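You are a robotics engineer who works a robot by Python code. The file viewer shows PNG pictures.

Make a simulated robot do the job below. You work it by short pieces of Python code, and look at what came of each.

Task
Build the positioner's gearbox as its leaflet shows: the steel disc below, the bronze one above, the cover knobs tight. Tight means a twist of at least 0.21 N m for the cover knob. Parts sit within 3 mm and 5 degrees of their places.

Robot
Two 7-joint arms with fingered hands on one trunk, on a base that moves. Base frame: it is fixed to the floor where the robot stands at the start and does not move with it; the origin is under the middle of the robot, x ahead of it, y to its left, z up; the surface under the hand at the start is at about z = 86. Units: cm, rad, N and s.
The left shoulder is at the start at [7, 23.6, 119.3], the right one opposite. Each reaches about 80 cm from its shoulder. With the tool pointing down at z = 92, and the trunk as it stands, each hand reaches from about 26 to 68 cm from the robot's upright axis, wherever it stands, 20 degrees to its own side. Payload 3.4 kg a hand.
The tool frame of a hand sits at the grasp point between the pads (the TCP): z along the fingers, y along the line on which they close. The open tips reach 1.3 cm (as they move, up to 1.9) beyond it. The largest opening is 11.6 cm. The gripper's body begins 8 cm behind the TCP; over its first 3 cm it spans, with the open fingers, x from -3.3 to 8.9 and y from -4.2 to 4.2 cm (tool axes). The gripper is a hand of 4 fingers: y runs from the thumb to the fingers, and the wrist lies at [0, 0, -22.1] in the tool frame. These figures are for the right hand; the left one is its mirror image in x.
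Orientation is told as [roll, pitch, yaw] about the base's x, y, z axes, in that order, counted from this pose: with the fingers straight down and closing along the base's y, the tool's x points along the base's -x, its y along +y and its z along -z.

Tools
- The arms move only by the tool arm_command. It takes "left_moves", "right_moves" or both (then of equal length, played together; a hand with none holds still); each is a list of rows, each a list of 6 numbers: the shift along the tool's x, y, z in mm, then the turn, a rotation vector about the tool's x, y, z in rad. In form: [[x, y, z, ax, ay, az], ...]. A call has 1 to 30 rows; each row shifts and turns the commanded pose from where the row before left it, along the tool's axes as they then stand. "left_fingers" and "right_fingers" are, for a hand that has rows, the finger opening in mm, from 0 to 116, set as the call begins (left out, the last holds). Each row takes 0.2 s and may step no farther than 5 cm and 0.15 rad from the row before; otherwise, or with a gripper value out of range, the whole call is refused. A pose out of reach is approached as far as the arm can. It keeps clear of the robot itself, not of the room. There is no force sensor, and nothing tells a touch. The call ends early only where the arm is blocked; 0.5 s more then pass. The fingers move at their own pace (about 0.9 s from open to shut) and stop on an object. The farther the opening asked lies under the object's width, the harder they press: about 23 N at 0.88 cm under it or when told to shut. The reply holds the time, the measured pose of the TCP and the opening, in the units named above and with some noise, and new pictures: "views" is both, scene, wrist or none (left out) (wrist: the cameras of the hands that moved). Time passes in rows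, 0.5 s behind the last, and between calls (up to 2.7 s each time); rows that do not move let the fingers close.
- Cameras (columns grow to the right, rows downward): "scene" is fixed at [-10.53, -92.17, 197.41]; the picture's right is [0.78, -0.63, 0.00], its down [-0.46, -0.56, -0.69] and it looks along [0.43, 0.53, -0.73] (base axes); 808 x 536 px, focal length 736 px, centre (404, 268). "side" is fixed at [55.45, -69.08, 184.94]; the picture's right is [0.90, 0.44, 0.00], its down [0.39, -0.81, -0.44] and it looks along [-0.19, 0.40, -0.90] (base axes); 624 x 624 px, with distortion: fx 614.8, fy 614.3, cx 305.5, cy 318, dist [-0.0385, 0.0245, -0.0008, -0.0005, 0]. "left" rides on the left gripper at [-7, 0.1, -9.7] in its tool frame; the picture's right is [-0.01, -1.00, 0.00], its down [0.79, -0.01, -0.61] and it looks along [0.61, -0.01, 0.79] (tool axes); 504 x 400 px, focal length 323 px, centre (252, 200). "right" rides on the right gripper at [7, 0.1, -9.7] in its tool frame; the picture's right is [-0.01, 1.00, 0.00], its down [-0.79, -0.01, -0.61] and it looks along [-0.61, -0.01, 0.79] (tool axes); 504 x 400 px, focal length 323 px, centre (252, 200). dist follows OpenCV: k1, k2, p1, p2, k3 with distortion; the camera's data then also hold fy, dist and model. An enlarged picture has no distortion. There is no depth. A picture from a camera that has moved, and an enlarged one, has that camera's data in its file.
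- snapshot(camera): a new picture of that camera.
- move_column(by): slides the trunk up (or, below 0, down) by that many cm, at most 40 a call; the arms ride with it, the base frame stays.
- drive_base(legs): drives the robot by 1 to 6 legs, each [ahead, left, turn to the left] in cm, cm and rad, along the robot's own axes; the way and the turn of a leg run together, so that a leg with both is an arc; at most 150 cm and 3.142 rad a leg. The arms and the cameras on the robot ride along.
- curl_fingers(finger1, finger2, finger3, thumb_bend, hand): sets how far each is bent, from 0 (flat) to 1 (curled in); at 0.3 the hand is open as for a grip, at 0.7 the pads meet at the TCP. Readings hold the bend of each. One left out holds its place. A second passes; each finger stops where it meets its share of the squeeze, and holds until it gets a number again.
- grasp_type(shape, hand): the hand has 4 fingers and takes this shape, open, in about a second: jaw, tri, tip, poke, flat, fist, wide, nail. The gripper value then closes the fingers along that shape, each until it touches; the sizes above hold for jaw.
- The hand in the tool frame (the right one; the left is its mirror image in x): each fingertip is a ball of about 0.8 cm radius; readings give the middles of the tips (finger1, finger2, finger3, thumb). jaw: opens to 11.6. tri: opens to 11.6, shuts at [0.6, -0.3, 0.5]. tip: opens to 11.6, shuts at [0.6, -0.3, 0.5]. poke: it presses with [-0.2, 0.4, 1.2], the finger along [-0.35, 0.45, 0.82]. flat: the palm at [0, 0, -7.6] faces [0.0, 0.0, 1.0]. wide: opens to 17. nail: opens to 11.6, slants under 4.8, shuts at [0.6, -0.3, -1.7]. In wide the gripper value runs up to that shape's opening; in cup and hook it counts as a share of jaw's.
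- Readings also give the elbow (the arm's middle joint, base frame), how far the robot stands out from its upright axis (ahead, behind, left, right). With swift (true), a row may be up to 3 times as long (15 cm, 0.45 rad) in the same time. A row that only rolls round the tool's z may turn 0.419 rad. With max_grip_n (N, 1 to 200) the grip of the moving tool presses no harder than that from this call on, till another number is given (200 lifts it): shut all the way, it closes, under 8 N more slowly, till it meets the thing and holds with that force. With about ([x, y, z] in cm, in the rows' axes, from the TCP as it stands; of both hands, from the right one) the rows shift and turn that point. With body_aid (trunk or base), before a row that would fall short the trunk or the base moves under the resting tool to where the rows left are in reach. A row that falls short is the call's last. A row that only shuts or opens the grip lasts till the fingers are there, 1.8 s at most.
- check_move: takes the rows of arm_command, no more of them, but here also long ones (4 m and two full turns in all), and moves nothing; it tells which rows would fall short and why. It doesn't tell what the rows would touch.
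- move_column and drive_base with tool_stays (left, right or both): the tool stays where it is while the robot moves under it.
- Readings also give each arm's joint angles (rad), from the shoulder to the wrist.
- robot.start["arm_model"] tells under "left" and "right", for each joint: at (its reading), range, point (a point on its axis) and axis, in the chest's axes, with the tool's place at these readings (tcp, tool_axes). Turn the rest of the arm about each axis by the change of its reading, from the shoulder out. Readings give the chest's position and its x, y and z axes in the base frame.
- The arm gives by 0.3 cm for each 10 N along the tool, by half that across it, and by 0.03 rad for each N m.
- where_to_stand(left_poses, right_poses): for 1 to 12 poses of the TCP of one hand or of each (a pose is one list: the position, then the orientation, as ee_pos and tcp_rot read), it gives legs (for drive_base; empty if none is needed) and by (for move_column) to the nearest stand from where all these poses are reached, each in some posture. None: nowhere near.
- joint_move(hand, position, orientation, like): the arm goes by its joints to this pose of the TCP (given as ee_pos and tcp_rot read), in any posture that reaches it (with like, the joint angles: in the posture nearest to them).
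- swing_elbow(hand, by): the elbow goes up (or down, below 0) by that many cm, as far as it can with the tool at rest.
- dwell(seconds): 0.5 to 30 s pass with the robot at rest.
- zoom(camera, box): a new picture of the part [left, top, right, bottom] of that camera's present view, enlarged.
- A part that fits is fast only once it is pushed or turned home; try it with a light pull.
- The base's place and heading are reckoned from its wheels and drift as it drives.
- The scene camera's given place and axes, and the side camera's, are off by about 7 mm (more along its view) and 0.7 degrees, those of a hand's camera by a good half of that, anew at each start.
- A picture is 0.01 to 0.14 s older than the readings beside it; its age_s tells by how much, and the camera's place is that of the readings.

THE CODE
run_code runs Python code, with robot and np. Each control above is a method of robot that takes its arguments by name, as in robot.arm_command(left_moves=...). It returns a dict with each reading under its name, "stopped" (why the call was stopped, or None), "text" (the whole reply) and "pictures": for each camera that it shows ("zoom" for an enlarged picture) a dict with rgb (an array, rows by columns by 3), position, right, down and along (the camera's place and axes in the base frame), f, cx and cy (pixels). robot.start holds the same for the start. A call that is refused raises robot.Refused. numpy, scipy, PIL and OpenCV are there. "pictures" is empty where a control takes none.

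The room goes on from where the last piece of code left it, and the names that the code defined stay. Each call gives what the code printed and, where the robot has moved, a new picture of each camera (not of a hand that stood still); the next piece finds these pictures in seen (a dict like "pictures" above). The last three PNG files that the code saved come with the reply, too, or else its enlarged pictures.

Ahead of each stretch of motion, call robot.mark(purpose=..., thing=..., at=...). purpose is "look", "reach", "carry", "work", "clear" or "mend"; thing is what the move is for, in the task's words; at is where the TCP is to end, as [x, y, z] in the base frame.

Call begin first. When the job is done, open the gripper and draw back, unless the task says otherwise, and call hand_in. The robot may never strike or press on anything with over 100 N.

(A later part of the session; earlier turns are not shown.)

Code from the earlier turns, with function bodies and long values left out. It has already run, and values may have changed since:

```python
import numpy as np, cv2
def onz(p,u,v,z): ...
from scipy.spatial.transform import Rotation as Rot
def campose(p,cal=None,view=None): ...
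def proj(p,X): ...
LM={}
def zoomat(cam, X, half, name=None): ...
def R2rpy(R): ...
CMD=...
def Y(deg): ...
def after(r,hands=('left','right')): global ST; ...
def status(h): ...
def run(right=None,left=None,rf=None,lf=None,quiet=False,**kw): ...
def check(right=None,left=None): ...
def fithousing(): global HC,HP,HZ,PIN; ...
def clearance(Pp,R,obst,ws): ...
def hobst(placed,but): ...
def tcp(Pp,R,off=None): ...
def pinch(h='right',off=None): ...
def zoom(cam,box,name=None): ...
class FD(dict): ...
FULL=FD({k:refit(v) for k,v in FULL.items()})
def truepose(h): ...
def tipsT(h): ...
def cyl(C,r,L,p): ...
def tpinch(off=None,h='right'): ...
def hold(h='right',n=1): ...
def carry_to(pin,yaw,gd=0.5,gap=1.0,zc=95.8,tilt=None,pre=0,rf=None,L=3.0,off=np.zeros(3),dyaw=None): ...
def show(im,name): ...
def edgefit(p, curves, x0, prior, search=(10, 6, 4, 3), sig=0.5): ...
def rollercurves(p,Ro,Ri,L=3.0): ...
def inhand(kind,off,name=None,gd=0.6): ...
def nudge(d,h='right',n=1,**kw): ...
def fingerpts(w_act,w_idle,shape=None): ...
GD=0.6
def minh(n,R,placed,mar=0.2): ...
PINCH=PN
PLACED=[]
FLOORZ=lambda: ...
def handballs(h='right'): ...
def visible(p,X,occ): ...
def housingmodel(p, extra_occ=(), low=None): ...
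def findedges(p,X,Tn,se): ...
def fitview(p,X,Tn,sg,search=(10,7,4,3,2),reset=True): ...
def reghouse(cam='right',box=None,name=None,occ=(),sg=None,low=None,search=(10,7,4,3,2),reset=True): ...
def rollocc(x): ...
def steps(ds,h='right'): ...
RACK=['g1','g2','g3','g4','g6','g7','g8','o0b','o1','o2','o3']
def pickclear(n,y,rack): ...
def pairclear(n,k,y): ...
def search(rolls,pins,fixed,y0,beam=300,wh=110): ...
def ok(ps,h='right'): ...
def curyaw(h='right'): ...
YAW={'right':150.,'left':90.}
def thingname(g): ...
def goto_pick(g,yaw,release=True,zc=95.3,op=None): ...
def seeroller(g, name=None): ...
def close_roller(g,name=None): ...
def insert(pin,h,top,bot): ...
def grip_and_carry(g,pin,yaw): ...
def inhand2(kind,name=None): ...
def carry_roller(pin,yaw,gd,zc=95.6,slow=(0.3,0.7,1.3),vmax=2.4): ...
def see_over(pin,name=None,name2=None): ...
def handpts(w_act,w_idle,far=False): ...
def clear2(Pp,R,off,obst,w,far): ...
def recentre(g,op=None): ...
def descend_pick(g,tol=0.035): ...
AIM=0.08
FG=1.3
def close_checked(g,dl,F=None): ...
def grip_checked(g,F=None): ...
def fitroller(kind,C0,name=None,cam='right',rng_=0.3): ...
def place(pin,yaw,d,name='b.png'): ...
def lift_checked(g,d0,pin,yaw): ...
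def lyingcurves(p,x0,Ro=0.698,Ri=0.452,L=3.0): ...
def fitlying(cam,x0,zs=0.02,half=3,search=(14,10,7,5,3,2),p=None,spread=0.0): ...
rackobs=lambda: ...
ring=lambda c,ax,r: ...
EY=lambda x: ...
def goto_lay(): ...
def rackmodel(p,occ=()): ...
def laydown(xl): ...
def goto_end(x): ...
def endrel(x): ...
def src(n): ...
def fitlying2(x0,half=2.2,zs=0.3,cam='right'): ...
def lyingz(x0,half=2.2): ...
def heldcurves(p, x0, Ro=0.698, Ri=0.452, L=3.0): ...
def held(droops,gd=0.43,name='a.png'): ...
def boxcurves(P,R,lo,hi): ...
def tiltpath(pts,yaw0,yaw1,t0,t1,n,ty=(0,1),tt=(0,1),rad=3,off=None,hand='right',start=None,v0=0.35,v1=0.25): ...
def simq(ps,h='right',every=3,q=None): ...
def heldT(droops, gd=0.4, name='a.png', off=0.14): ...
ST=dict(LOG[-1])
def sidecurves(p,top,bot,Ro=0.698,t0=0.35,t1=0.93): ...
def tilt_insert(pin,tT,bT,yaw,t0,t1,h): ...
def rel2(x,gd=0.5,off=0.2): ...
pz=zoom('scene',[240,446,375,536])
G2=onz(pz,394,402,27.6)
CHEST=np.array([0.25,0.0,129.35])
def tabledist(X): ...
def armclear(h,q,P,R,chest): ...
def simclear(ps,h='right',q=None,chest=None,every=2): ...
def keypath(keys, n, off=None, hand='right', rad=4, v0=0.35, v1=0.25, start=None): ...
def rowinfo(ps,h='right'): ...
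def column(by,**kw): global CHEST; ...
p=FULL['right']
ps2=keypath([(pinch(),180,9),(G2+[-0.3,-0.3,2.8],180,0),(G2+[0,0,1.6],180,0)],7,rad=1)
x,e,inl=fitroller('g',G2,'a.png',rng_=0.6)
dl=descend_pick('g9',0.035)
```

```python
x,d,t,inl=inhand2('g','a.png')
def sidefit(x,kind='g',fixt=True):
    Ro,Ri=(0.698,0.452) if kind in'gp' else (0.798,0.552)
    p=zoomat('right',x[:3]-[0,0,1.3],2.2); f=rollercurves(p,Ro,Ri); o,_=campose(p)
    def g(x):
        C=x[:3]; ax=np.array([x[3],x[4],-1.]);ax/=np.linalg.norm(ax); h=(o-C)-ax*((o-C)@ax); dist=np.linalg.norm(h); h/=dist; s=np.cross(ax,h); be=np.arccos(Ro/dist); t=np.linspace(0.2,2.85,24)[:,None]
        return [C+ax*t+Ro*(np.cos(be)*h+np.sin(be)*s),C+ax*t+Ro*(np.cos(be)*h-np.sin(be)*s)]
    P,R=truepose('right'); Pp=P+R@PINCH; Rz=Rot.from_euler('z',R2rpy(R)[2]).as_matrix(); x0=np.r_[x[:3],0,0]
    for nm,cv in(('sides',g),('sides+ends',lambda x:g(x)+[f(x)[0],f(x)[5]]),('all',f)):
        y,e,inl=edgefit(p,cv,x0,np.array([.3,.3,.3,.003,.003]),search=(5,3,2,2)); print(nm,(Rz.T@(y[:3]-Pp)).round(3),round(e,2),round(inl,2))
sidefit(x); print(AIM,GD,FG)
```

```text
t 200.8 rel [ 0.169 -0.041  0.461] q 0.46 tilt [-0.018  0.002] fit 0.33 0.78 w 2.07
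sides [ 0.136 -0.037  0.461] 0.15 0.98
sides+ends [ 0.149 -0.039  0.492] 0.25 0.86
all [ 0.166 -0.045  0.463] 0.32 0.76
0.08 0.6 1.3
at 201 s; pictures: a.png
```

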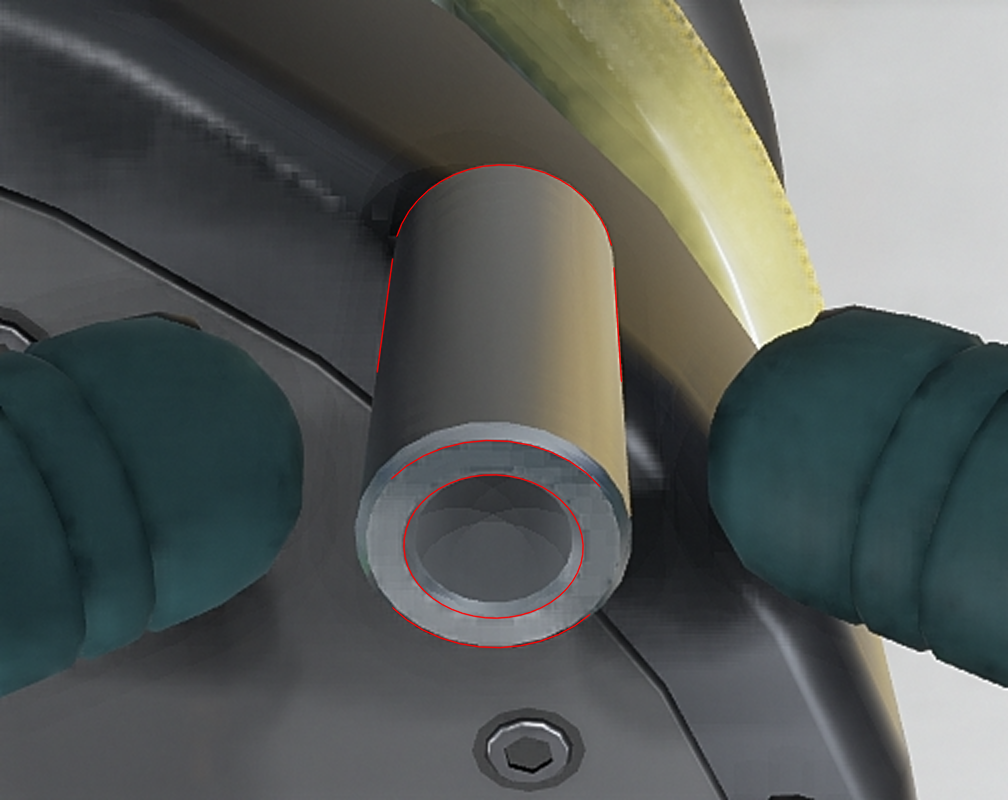

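```python
nudge([-0.07,0.02,-0.15],quiet=True)
x,d,t,inl=inhand2('g'); sidefit(x)
if 0.04<d[0]<0.135 and abs(d[1])<0.1:
    d=close_checked('g9',d,1.3); status('right')
```

```text
t 201.6 rel [-0.038  0.01   0.628] q 0.357 tilt [-0.019  0.001] fit 0.31 0.77 w 2.07
sides [-0.072  0.012  0.628] 0.13 0.96
sides+ends [-0.05   0.009  0.647] 0.21 0.84
all [-0.041  0.011  0.631] 0.31 0.76
at 202 s; pictures: scene, side, 785_zoom.png, 786_zoom.png
```

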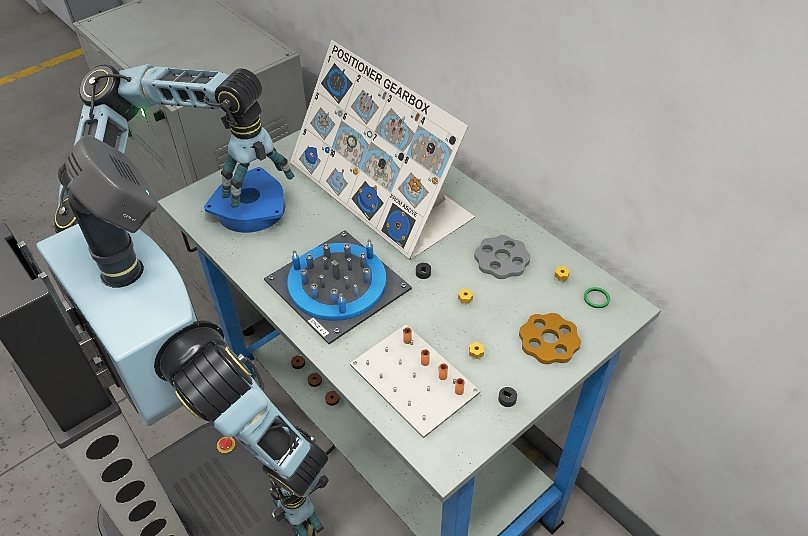

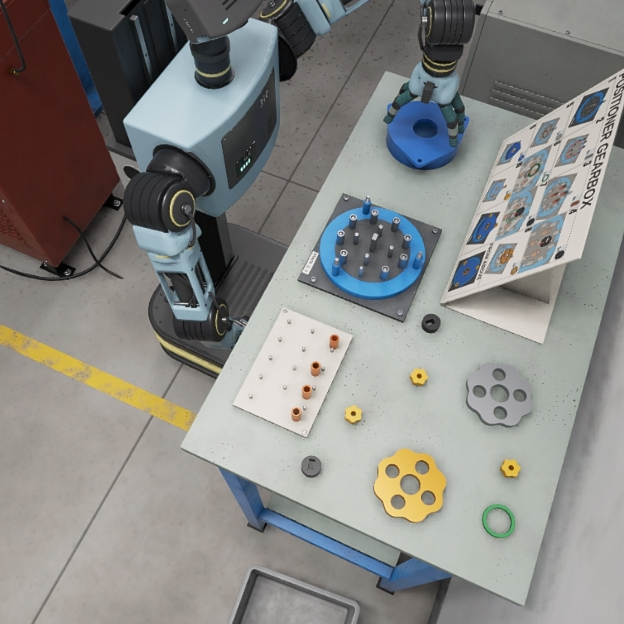

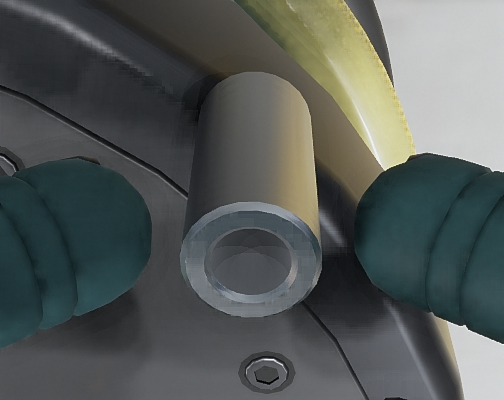

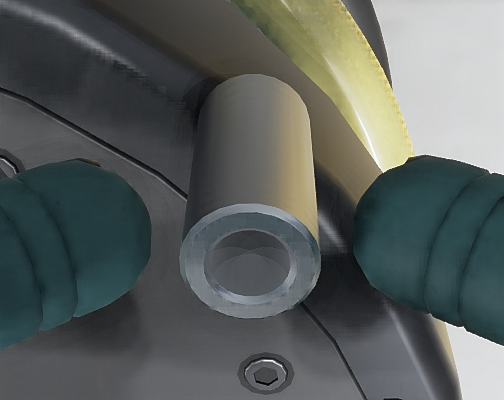

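```python
for k in range(3):
    e=0.10-d[0]; nudge([e*(1.0 if k==0 else 0.8),0,0],quiet=True)
    x,d,t,inl=inhand2('g')
    if 0.055<d[0]<0.145: break
sidefit(x)
if 0.055<d[0]<0.145 and abs(d[1])<0.12:
    d=close_checked('g9',d,1.3); status('right')
```

```text
t 202.2 rel [0.127 0.018 0.667] q 0.548 tilt [-0.019  0.001] fit 0.34 0.77 w 2.07
sides [0.098 0.024 0.667] 0.12 1.0
sides+ends [0.116 0.021 0.69 ] 0.24 0.85
all [0.132 0.016 0.663] 0.34 0.76
t 203.3 rel [0.144 0.034 0.676] q 0.569 tilt [-0.019  0.001] fit 0.33 0.78 w 0.7
right t 203.3 pos [ 16.91 -17.85  25.05] rpy [0.004, -0.003, -3.139] err [0.   0.04 0.16] [-0.004  0.003  0.003] w 0.7 stop None
   tips [[1.86, 1.43, -1.7], [-1.95, 0.74, -1.69], [-1.91, -0.69, -1.82], [1.88, -1.3, -1.78]] q [0.312, 0.323, -1.873, 0.85, -2.693, 0.494, -0.112] chest [0.18, 0.01, 100.85]
at 203 s; pictures: scene, right, side, 790_zoom.png, 791_zoom.png, 794_zoom.png
```

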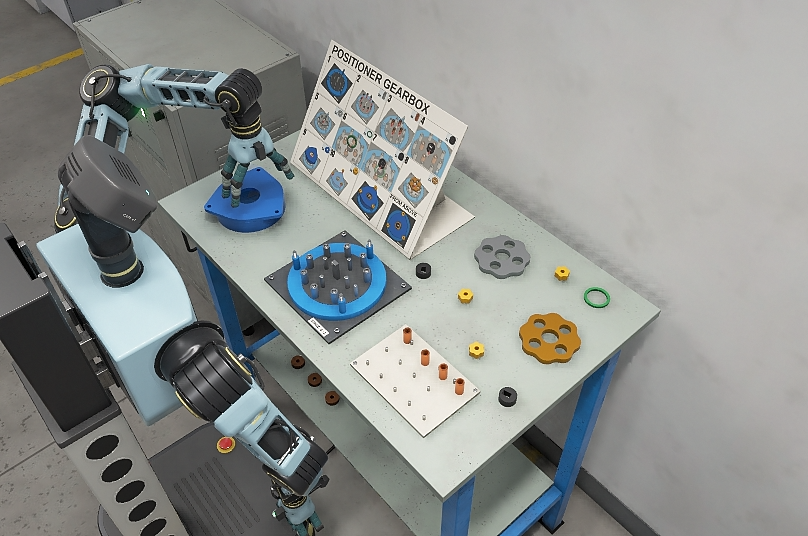

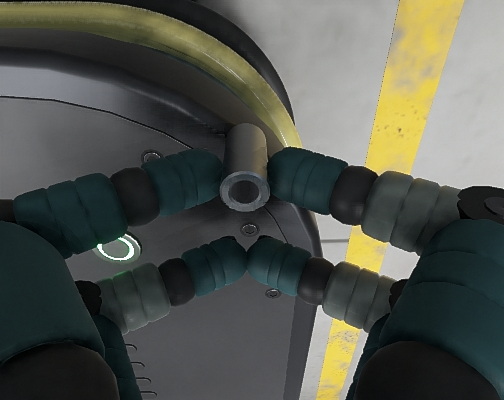

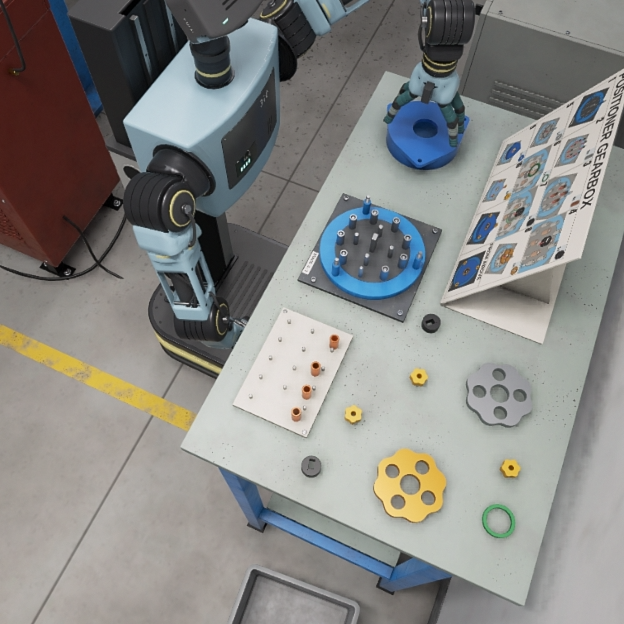

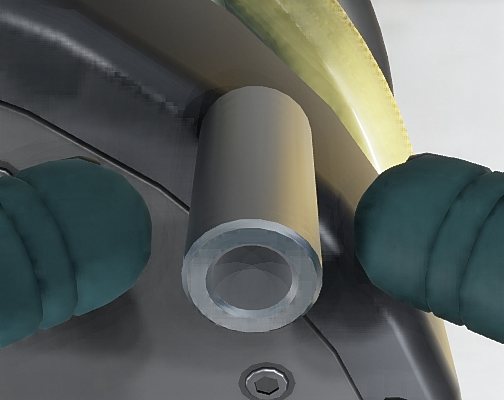

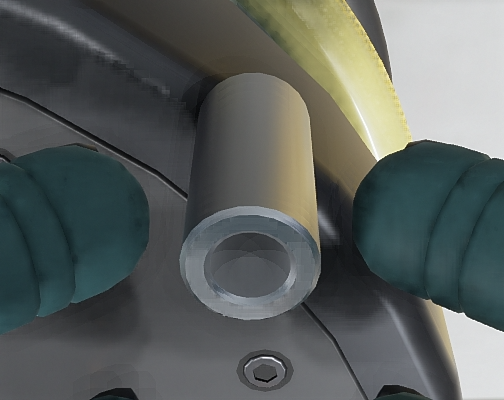

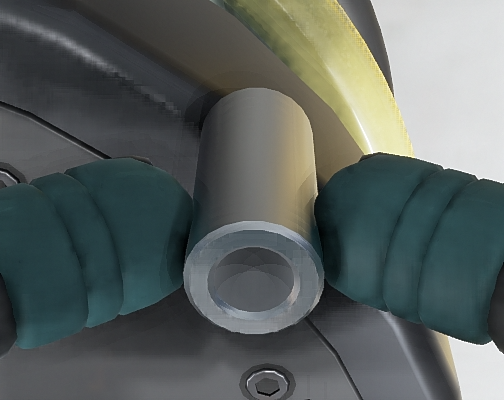

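```python
robot.mark(purpose='carry',thing='grey roller',at=tcp(PIN['p7'],Y(265)).tolist())
d0=d.copy()
run(steps([[0,0,0.18],[0,0,0.37],[-0.05,0.02,0.55],[-0.25,0.1,0.75],[-0.6,0.2,0.95],[-1.1,0.3,1.1],[-1.6,0.3,1.2],[-2.0,0.3,1.25]]))
x,d,t,inl=inhand2('g','a.png'); sidefit(x)
for yaw in range(170,275,10): print(yaw,minh('p7',Y(yaw),PLACED,0.25),end='; ')
```

```text
right t 205.3 pos [ 15.13 -17.52  26.26] rpy [0.002, -0.003, -3.141] err [0.22 0.07 0.12] [-0.002  0.003  0.001] w 0.67 stop None
   tips [[1.86, 1.43, -1.7], [-1.9, 0.87, -1.8], [-1.91, -0.69, -1.82], [1.95, -1.25, -1.78]] q [0.293, 0.389, -1.855, 0.991, -2.805, 0.567, -0.023] chest [0.17, 0.01, 100.86]
t 205.3 rel [0.15  0.065 0.676] q 0.576 tilt [-0.028 -0.014] fit 0.28 0.75 w 0.67
sides [0.096 0.06  0.675] 0.22 0.75
sides+ends [0.14  0.06  0.692] 0.28 0.81
all [0.145 0.062 0.683] 0.31 0.77
170 2.6; 180 2.6; 190 2.6; 200 2.6; 210 2.6; 220 2.6; 230 2.6; 240 2.6; 250 2.4000000000000004; 260 0.8; 270 1.6;
at 205 s; pictures: scene, right, side, a.png
```

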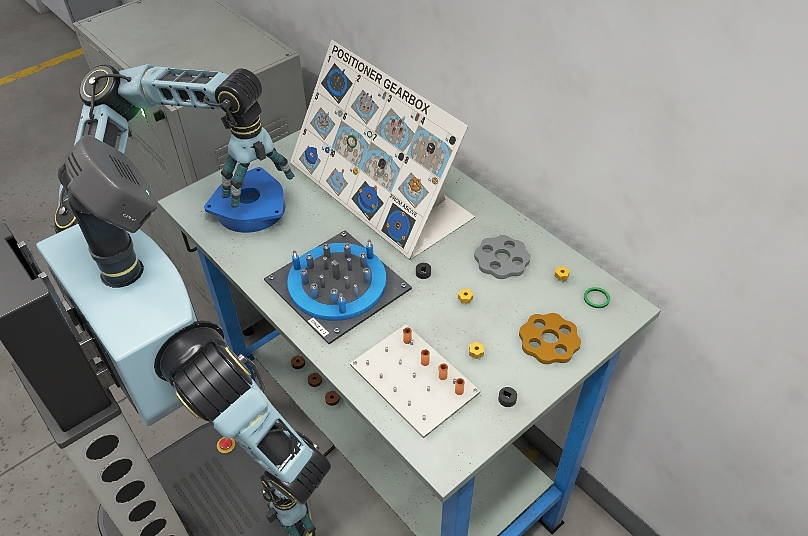

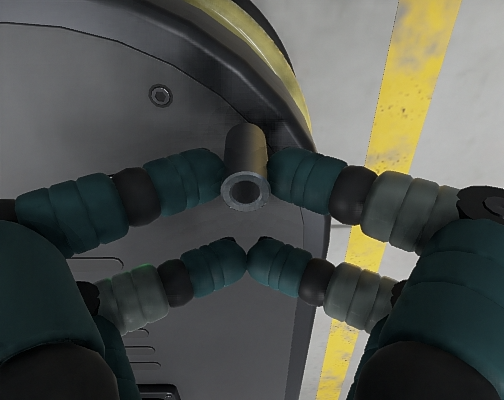

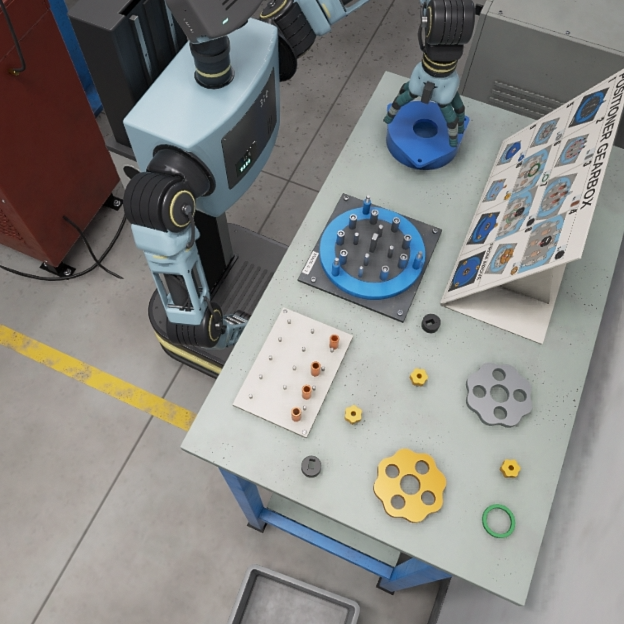

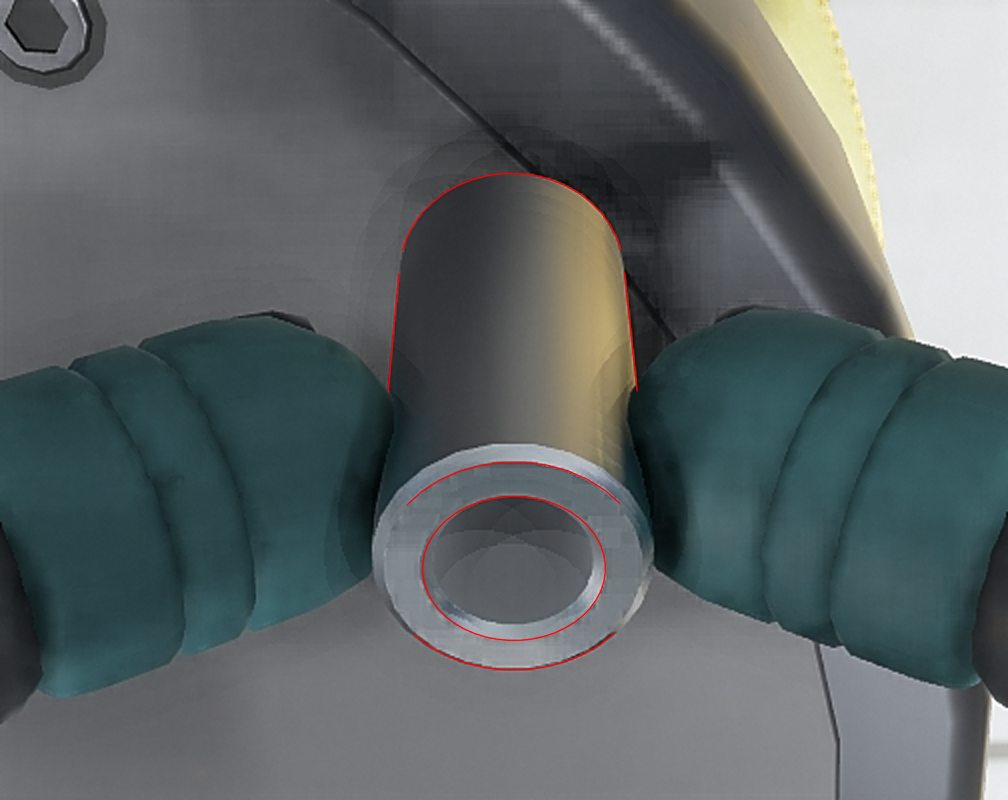

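```python
q=np.array(ST['right_joint angles']); P,R=CMD['right']; print(ST['right_elbow'],CHEST)
for dz in(0,5,10,15,20,28.4): print(armclear('right',q,P+[0,0,dz],R,CHEST+[0,0,dz]))
def keypath2(keys,n,off=None,rad=4,v0=0.35,v1=0.25):
    # keys: (point, yaw, lean about base y)
    off=PINCH if off is None else off
    out=[]
    for (P,R),(P2,R2) in zip(keypath(keys,n,np.zeros(3),rad=rad,v0=v0,v1=v1),keypath([(k[0],k[1],k[2]) for k in keys],n,np.zeros(3),rad=rad,v0=v0,v1=v1)):
        r,p_,y=R2rpy(R); Rn=Rot.from_euler('y',-p_).as_matrix()@Y(np.degrees(y)); out.append((P-Rn@off,Rn))
    return out
a=pinch()+[0,0,28.4]; b=PIN['p7']+[0,0,0.8+3-0.68]
psu=keypath2([(a,180,0),([15,-23,66],205,6),([14.5,-25,76],245,8),([15,-26,86],262,8),([20,-25.5,90.5],265,4),([30,-21,96],265,0),(b+[-1,-0.5,3.3],265,0),(b,265,0)],30,rad=3)
print(psu[10][1][:,2]); simclear(psu,q=q,chest=CHEST+[0,0,28.4])
print(np.linalg.norm(np.diff([P for P,R in psu],axis=0),axis=1).round(1))
```

```text
[13.65, -31.29, 75.67] [  0.25   0.   100.95]
(array([ 6.4,  8.3, 44. , 25.5, 36.4]), array([ 14., -31.,  76.]))
(array([ 5.2,  6.7, 39.1, 21.1, 31.4]), array([ 14., -31.,  81.]))
(array([ 5. ,  6.3, 34.4, 16.9, 26.5]), array([ 14., -31.,  86.]))
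(array([ 5.8,  6.1, 29.7, 13.2, 21.6]), array([ 14., -31.,  91.]))
(array([ 8.3,  5.7, 25.1, 10.2, 16.7]), array([ 14., -31.,  96.]))
(array([14.4,  5.2, 17.9,  8.1,  8.7]), array([ 14., -31., 104.]))
[-0.1296  0.     -0.9916]
0 [ 17. -18.  57.] [ 0.31  0.43 -1.87  1.06 -2.8   0.58 -0.04] 0.0 [14.7  5.3 17.5  7.7  8.1] [ 14. -32. 104.]
2 [ 16. -19.  59.] [ 0.37  0.54 -1.92  1.24 -2.78  0.63 -0.13] 0.0 [15.5  5.1 15.6  6.6  6.5] [ 15. -35. 106.]
4 [ 16. -21.  63.] [ 0.46  0.68 -2.    1.45 -2.75  0.68 -0.26] 0.0 [17.2  4.9 13.3  5.7  4.9] [ 16. -39. 108.]
6 [ 15. -23.  66.] [ 0.59  0.82 -2.09  1.65 -2.71  0.71 -0.45] 0.0 [19.8  4.8 10.9  5.5  4.9] [ 17. -42. 112.]
8 [ 15. -24.  70.] [ 0.72  0.91 -2.19  1.81 -2.69  0.74 -0.67] 0.0 [22.2  5.3  8.8  5.4  5.3] [ 18. -44. 114.]
10 [ 15. -24.  73.] [ 0.86  1.   -2.29  1.96 -2.66  0.77 -0.91] 0.0 [24.8  6.6  7.7  5.6  4.8] [ 18. -45. 117.]
12 [ 15. -25.  77.] [ 1.02  1.1  -2.39  2.1  -2.61  0.8  -1.18] 0.0 [27.9  8.9  5.7  5.6  6.1] [ 18. -47. 120.]
14 [ 15. -26.  82.] [ 1.22  1.27 -2.48  2.29 -2.54  0.89 -1.46] 0.0 [32.2 12.9  4.   6.   8.2] [ 15. -49. 124.]
16 [ 16. -26.  87.] [ 1.4   1.46 -2.5   2.45 -2.43  1.01 -1.77] 0.0 [35.9 16.8  3.3  7.  10.1] [ 11. -50. 126.]
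18 [ 21. -25.  91.] [ 1.53  1.48 -2.41  2.49 -2.27  1.11 -1.87] 0.12 [36.6 19.6  5.   7.7 11.2] [ 11. -50. 127.]
20 [ 26. -23.  94.] [ 1.62  1.34 -2.3   2.46 -2.1   1.16 -1.82] 0.0 [36.  22.3  6.9  9.6 13.4] [ 16. -50. 128.]
22 [ 31. -20.  96.] [ 1.67  1.16 -2.19  2.36 -1.93  1.18 -1.79] 0.0 [36.2 24.6  9.3 11.9 15.7] [ 20. -47. 129.]
24 [ 36. -17.  97.] [ 1.67  0.97 -2.11  2.19 -1.8   1.17 -1.8 ] 0.0 [36.4 25.3 10.  12.7 16.5] [ 25. -45. 130.]
26 [ 39. -15.  97.] [ 1.65  0.85 -2.07  2.05 -1.73  1.16 -1.83] 0.0 [36.3 25.2  9.9 12.6 16.4] [ 27. -42. 130.]
28 [ 41. -15.  95.] [ 1.61  0.79 -2.07  1.97 -1.73  1.13 -1.84] 0.02 [35.5 23.5  8.2 10.8 14.6] [ 28. -41. 129.]
29 [ 41. -14.  94.] [ 1.59  0.77 -2.07  1.94 -1.74  1.11 -1.85] 0.01 [35.  22.6  7.3 10.  13.8] [ 28. -41. 129.]
[1.3 1.5 1.8 2.1 2.3 2.2 1.8 1.8 1.8 1.7 1.8 2.1 2.6 2.7 2.6 2.7 3.1 3.1 3.2 3.2 3.2 3.2 2.9 2.6 2.2 1.6 1.2 1.1 0.9]
at 205 s; pictures: none, as the robot has not moved
```

```python
column(31.0)
x,d,t,inl=inhand2('g','a.png'); sidefit(x)
a=pinch(); b=PIN['p7']+[0,0,0.8+3-d[2]]
psu=keypath2([(a,180,0),([15,-23,68],205,6),([14.5,-25,77],245,8),([15,-26,86.5],262,8),([20,-25.5,91],265,4),([30,-21,96],265,0),(b+[-1,-0.5,3.3],265,0),(b,265,0)],30,rad=3)
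simclear(psu,every=3); print(check(psu)); rowinfo(psu)
```

```text
stopped None [0.29, 0.11, 131.91]
right t 209.8 pos [ 15.   -17.57  57.2 ] rpy [0.002, -0.003, -3.139] err [0.09 0.02 0.06] [-0.002  0.003  0.003] w 0.67 stop None
   tips [[1.86, 1.43, -1.7], [-1.9, 0.87, -1.8], [-1.91, -0.69, -1.82], [1.95, -1.25, -1.78]] q [0.297, 0.387, -1.866, 0.988, -2.803, 0.564, -0.016] chest [0.29, 0.11, 131.91]
left t 209.8 pos [ 39.78  17.07 127.53] rpy [-0.001, 0.004, 1.573] err [-0.22  0.07 -0.07] [-0.004 -0.001  0.002] w 11.6 stop None
   tips [[-1.89, 6.61, 0.47], [1.81, 6.52, 0.55], [1.91, -6.64, 0.52], [-1.85, -6.55, 0.53]] q [2.176, 0.853, -1.689, 1.932, -1.079, 1.742, 1.101] chest [0.29, 0.11, 131.91]
t 209.8 rel [0.141 0.062 0.688] q 0.575 tilt [-0.027 -0.013] fit 0.29 0.8 w 0.67
sides [0.083 0.071 0.686] 0.21 0.81
sides+ends [0.123 0.061 0.712] 0.3 0.78
all [0.136 0.062 0.695] 0.27 0.8
0 [ 17. -18.  60.] [ 0.31  0.43 -1.88  1.05 -2.8   0.57 -0.04] 0.0 [16.8  5.2 15.6  6.5  5.9] [ 14. -32. 107.]
3 [ 16. -20.  63.] [ 0.42  0.6  -1.97  1.32 -2.76  0.64 -0.18] 0.0 [18.5  5.  13.   5.6  4.2] [ 16. -37. 110.]
6 [ 15. -23.  68.] [ 0.59  0.79 -2.11  1.62 -2.7   0.69 -0.44] 0.0 [21.9  5.1 10.1  5.5  4.9] [ 17. -41. 114.]
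9 [ 15. -24.  73.] [ 0.79  0.91 -2.26  1.84 -2.67  0.72 -0.77] 0.0 [25.3  6.7  8.1  5.7  4.2] [ 19. -44. 118.]
12 [ 15. -25.  78.] [ 1.01  1.04 -2.42  2.04 -2.62  0.76 -1.14] 0.0 [29.4  9.8  5.1  5.8  6.1] [ 19. -46. 122.]
15 [ 15. -26.  86.] [ 1.29  1.3  -2.53  2.32 -2.51  0.89 -1.58] 0.0 [35.6 15.7  3.7  7.   9.9] [ 15. -49. 127.]
18 [ 21. -25.  92.] [ 1.52  1.4  -2.46  2.43 -2.32  1.04 -1.81] 0.0 [38.1 20.2  5.4  8.2 11.7] [ 13. -50. 129.]
21 [ 29. -21.  95.] [ 1.63  1.19 -2.3   2.36 -2.06  1.1  -1.77] 0.0 [38.  23.8  8.5 11.2 15. ] [ 19. -48. 131.]
24 [ 36. -17.  97.] [ 1.64  0.93 -2.16  2.14 -1.84  1.1  -1.78] 0.0 [38.3 25.3 10.  12.7 16.5] [ 25. -44. 132.]
27 [ 40. -15.  96.] [ 1.6   0.77 -2.11  1.96 -1.76  1.08 -1.83] 0.0 [37.7 24.4  9.1 11.8 15.6] [ 28. -41. 131.]
29 [ 41. -14.  94.] [ 1.55  0.73 -2.12  1.89 -1.77  1.05 -1.84] 0.01 [36.7 22.6  7.3  9.9 13.7] [ 29. -40. 130.]
every row is in reach
right fingertips at the last pose, as now bent (base frame): [[42.3, -14.5, 94.3], [41.4, -18.2, 94.4], [39.9, -18.1, 94.4], [39.6, -14.3, 94.4]]
max step 31.0 max turn 0.119 n 30
at 210 s; pictures: scene, right, left, side, a.png
```

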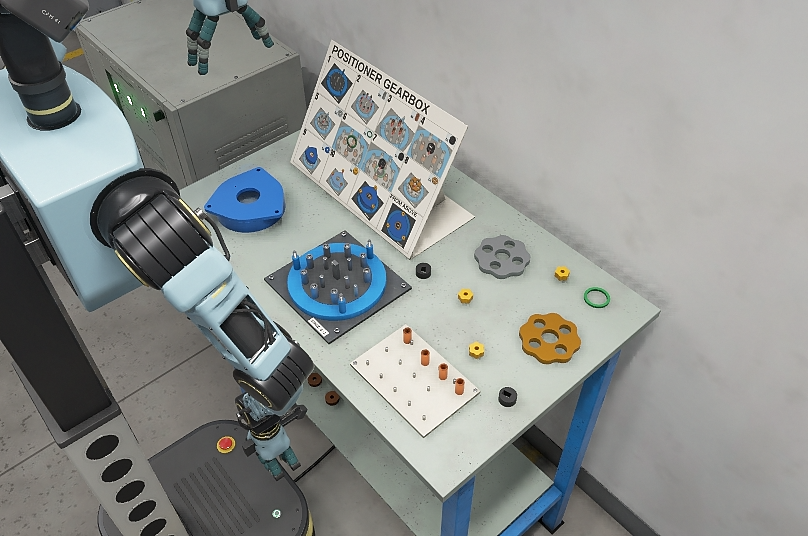

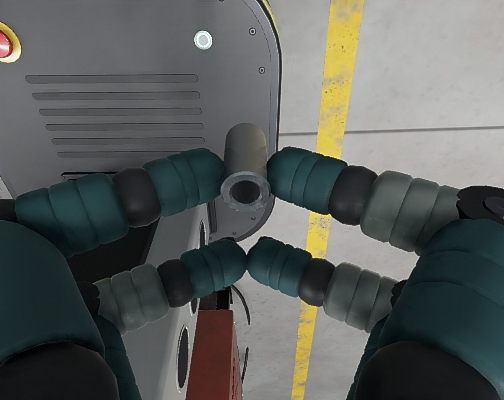

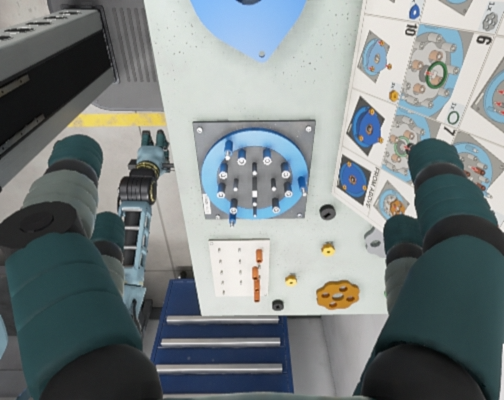

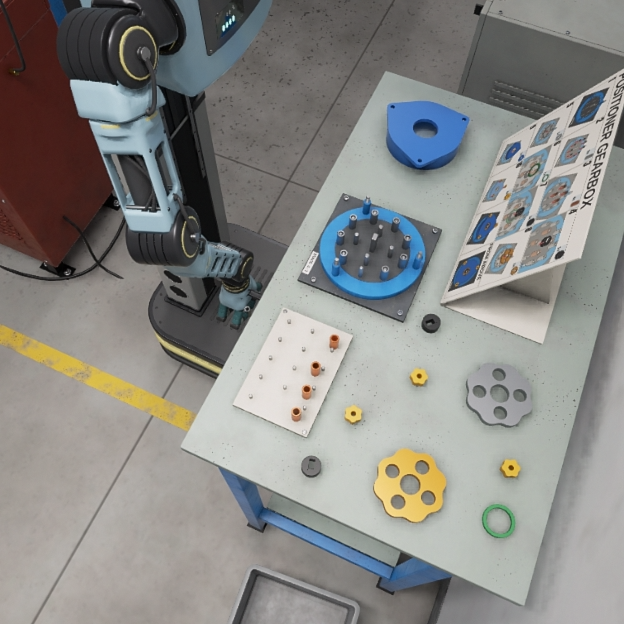

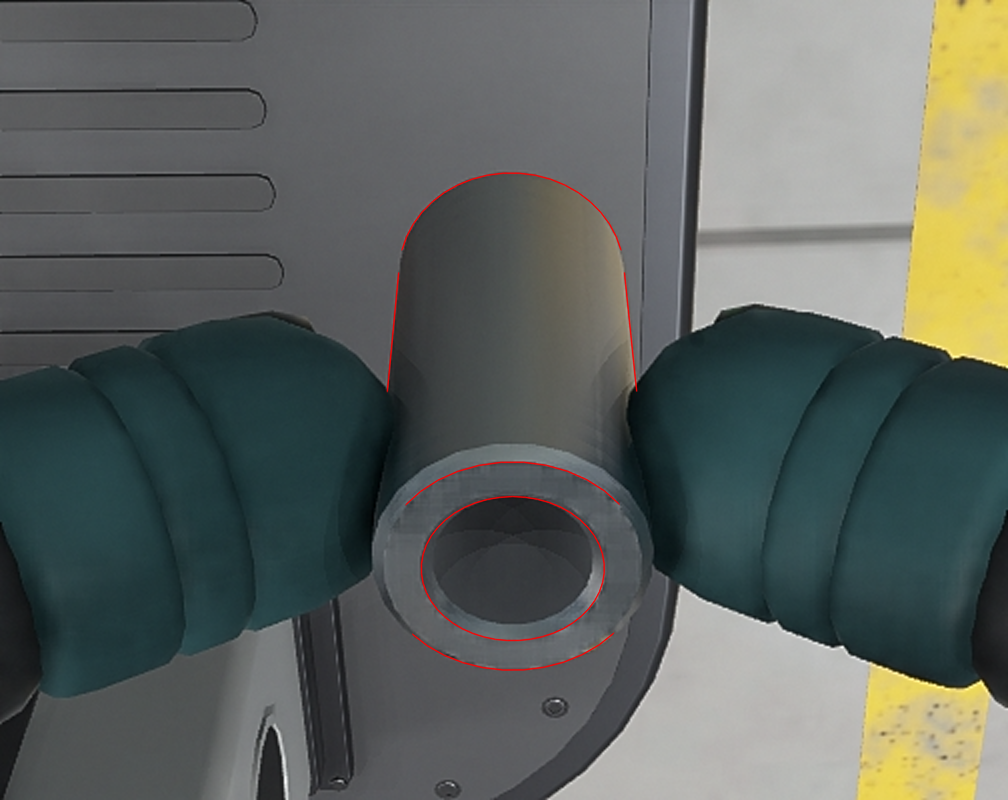

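```python
robot.mark(purpose='carry',thing='grey roller',at=tcp(PIN['p7'],Y(265)).tolist())
run(psu); YAW['right']=265
top,bot,inl,x=see_over('p7','b.png','a.png'); print(inl,x)
print([(y,round(minh('p7',Y(y),PLACED,0.25),1)) for y in range(258,272,2)])
```

```text
right t 217.0 pos [ 40.91 -16.14  92.65] rpy [0.0, -0.001, -1.655] err [0.22 0.24 0.2 ] [-0.001  0.     0.003] w 0.67 stop None
   tips [[1.86, 1.43, -1.7], [-1.9, 0.87, -1.8], [-1.91, -0.69, -1.82], [1.95, -1.25, -1.78]] q [1.253, 0.806, -1.749, 1.895, -1.927, 1.265, -1.89] chest [0.35, -0.05, 131.92]
t 217.0 rel [0.184 0.057 0.52 ] q 0.512 tilt [-0.078 -0.007] fit 0.4 0.77 w 0.67
housing reg right [-0.03   0.003  0.027 -0.002 -0.     0.001] n 84 med 0.21 inl 0.95
top-pin [0.219 0.028 3.824] bottom-pin [0.218 0.263 0.824]
0.7678571428571429 [ 41.1116 -14.4333  94.9174  -0.0003   0.078 ]
[(258, np.float64(1.0)), (260, np.float64(0.8)), (262, np.float64(0.8)), (264, np.float64(0.8)), (266, np.float64(0.7)), (268, np.float64(1.3)), (270, np.float64(1.6))]
at 217 s; pictures: scene, right, side, a.png, b.png
```

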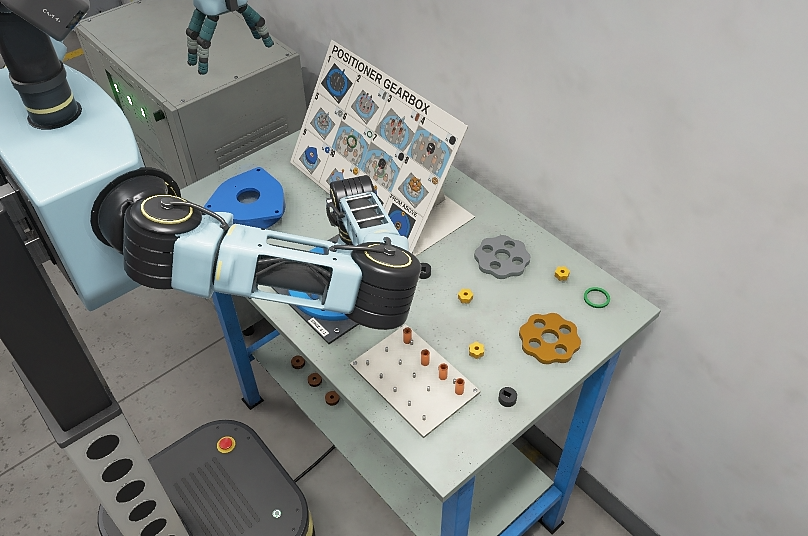

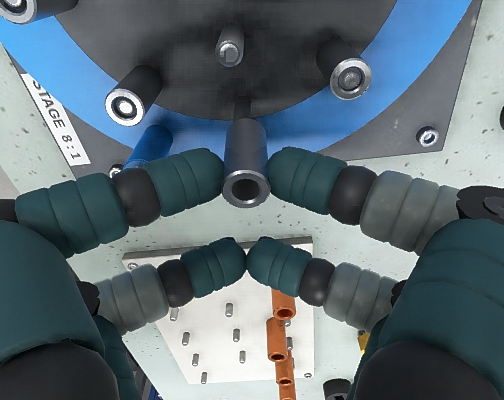

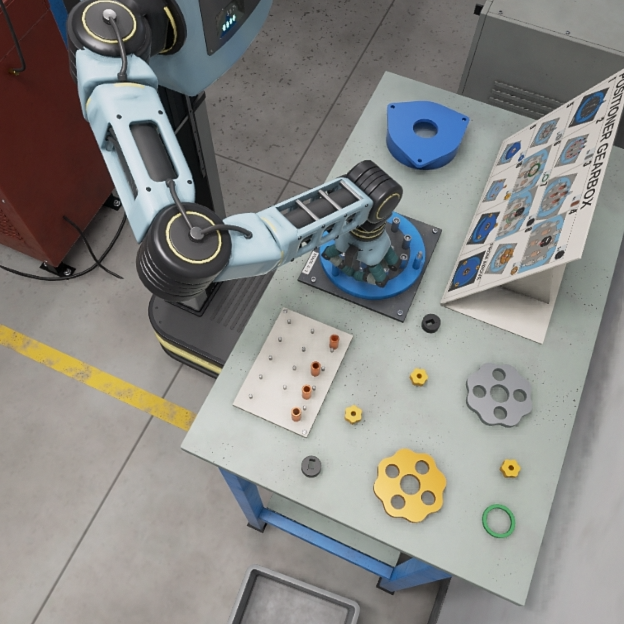

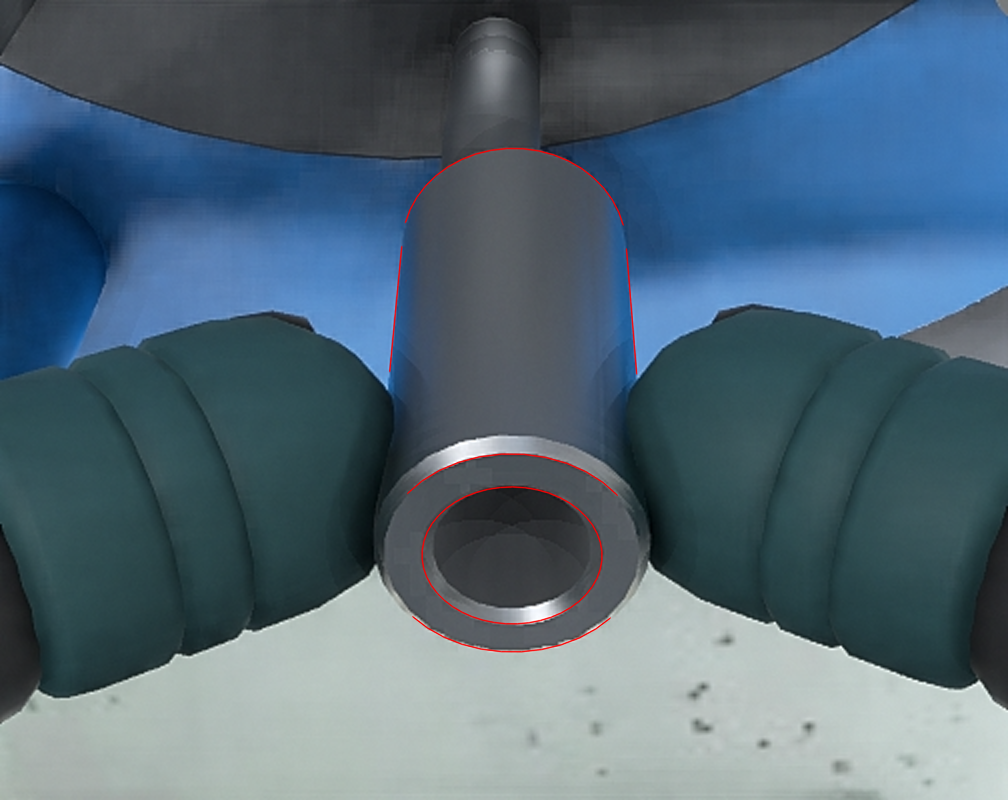

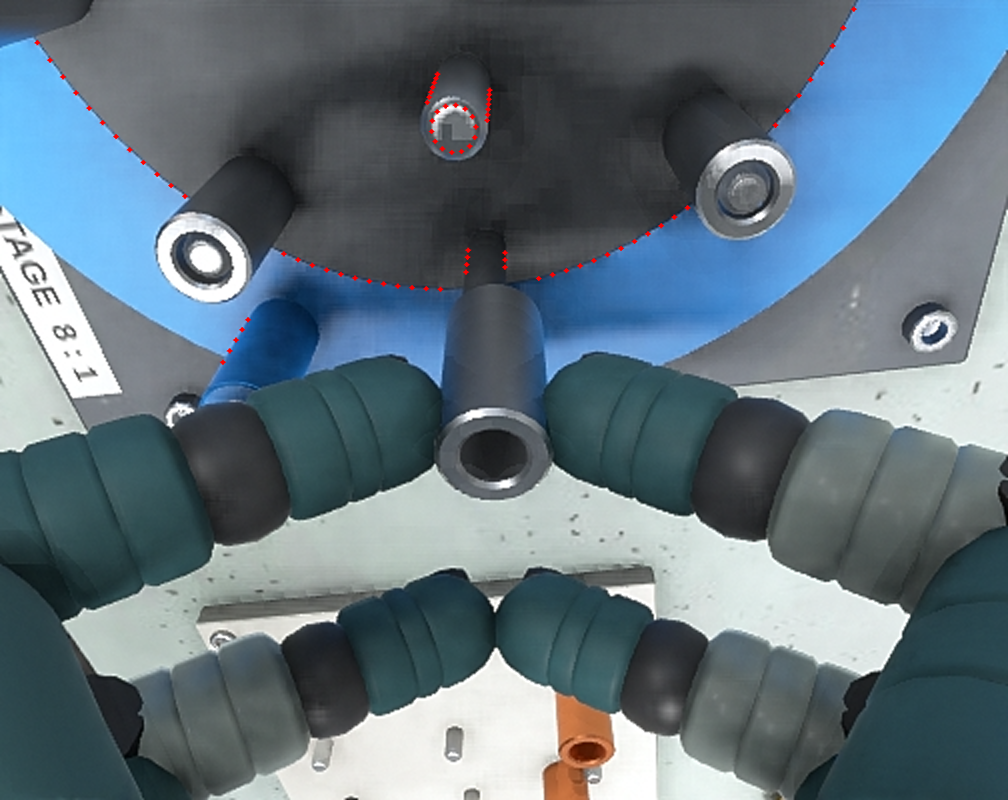

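```python
insert('p7',1.05,top,bot); x,d2,t,inl=inhand2('p','a.png'); PLACED.append('p7')
print(RACK,[LM[g].round(2) for g in RACK]); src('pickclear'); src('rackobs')
for pin in('q0','q1','q2','q3'):
    print(pin,[(y,round(float(h),1)) for y in range(-10,275,5) for h in [minh(pin,Y(y),PLACED,0.25)] if h<=1.9])
for g in RACK: print(g,[(y,round(float(c),2)) for y in range(0,275,15) for c in [pickclear(g,y,RACK)] if c>0.2])
```

```text
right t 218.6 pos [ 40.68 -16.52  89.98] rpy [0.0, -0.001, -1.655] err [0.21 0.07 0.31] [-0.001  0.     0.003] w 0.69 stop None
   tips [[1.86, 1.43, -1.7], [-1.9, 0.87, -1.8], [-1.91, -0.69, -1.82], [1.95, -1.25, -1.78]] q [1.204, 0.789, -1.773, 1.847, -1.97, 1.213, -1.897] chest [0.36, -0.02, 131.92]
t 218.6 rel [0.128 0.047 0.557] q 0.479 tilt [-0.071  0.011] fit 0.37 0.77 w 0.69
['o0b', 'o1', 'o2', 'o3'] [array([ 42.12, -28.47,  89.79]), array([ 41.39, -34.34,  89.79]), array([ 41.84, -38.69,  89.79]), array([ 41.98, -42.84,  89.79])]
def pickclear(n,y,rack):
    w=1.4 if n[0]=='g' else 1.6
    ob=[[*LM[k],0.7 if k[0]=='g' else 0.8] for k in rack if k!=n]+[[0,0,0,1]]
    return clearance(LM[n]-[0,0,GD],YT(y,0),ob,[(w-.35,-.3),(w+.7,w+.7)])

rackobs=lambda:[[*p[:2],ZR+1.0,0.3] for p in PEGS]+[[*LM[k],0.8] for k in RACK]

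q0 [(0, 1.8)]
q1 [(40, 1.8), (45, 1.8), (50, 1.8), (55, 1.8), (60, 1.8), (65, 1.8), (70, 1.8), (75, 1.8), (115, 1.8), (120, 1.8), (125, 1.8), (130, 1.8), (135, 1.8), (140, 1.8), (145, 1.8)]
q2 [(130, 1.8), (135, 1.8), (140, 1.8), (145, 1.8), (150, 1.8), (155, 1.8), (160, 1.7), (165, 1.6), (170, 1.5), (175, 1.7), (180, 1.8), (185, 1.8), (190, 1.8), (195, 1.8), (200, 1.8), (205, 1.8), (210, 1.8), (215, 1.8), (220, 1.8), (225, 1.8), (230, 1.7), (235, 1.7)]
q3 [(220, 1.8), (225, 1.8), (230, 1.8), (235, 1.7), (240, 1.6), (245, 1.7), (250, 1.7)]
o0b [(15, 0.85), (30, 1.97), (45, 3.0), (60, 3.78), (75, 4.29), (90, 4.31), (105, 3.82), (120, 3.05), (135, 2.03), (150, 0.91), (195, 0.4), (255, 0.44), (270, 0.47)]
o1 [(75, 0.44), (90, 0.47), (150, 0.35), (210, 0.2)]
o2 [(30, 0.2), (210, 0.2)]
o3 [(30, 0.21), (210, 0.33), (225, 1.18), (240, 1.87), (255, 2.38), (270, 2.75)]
at 219 s; pictures: scene, right, side, a.png
```

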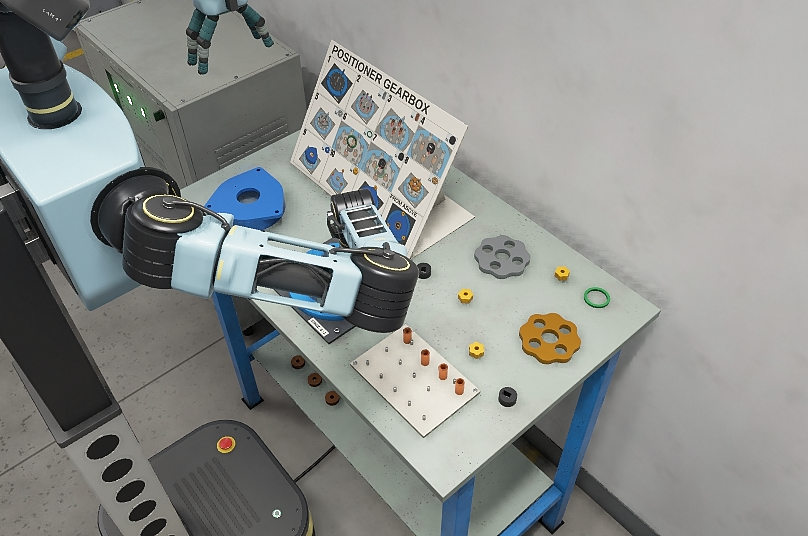

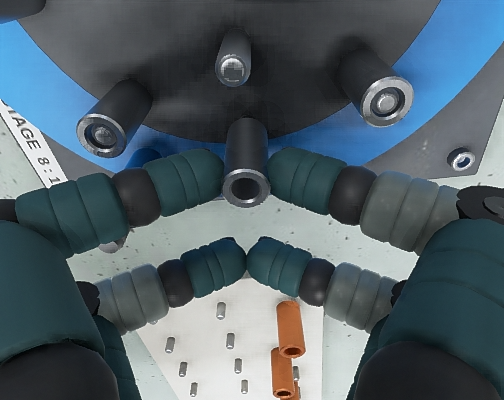

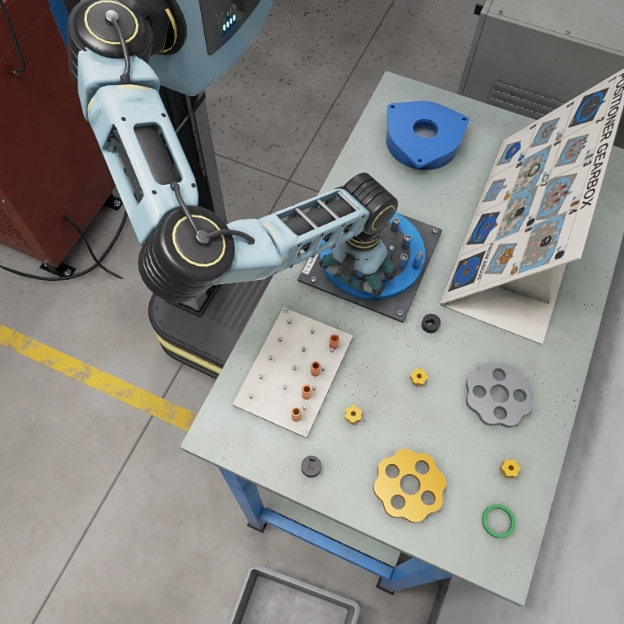

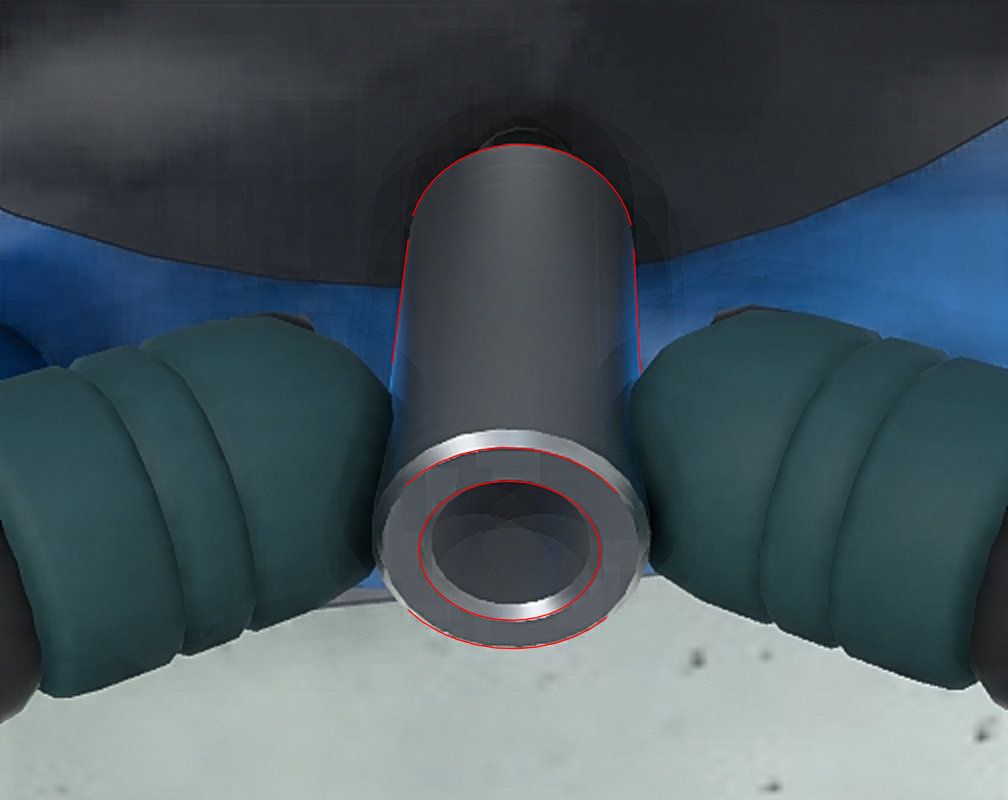

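```python
P,R=truepose('right'); print([round(clearance(P+R@PINCH,R,hobst(PLACED,'p7'),[(w,w)]),2) for w in(1.8,2.1,2.3)])
for pin in('q0','q1','q2','q3'):
    print(pin,[(y,round(float(clearance(PIN[pin]+[0,0,1.85-GD],Y(y),hobst(PLACED+['q0','q1','q2','q3'],pin),[(1.25,-.3),(2.3,2.3)])),2)) for y in range(-10,275,10) if clearance(PIN[pin]+[0,0,1.85-GD],Y(y),hobst(PLACED+['q0','q1','q2','q3'],pin),[(1.25,-.3),(2.3,2.3)])>0.1])
for i,g in enumerate(['o3','o2','o1','o0b']): print(g,[(y,round(float(c),2)) for y in range(120,275,15) for c in [pickclear(g,y,['o3','o2','o1','o0b'][i:])] if c>0.3])
```

```text
[np.float64(0.31), np.float64(0.31), np.float64(0.31)]
q0 [(0, 0.28), (10, 0.14), (60, 0.16), (240, 0.16)]
q1 [(40, 0.35), (50, 0.35), (60, 0.35), (70, 0.35), (80, 0.16), (110, 0.13), (120, 0.35), (130, 0.35), (140, 0.35), (150, 0.16)]
q2 [(60, 0.16), (130, 0.35), (140, 0.35), (150, 0.35), (160, 0.37), (170, 0.47), (180, 0.39), (190, 0.36), (200, 0.35), (210, 0.35), (220, 0.41), (230, 0.39), (240, 0.16)]
q3 [(150, 0.16), (220, 0.35), (230, 0.35), (240, 0.47), (250, 0.31)]
o3 [(210, 0.33), (225, 1.18), (240, 1.87), (255, 2.38), (270, 2.75)]
o2 [(225, 1.08), (240, 1.86), (255, 2.46), (270, 2.85)]
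o1 [(150, 0.35), (195, 0.85), (210, 1.97), (225, 3.0), (240, 3.78), (255, 4.29), (270, 4.31)]
o0b [(120, 9.0), (135, 9.0), (150, 9.0), (165, 9.0), (180, 9.0), (195, 9.0), (210, 9.0), (225, 9.0), (240, 9.0), (255, 9.0), (270, 9.0)]
at 219 s; pictures: none, as the robot has not moved
```

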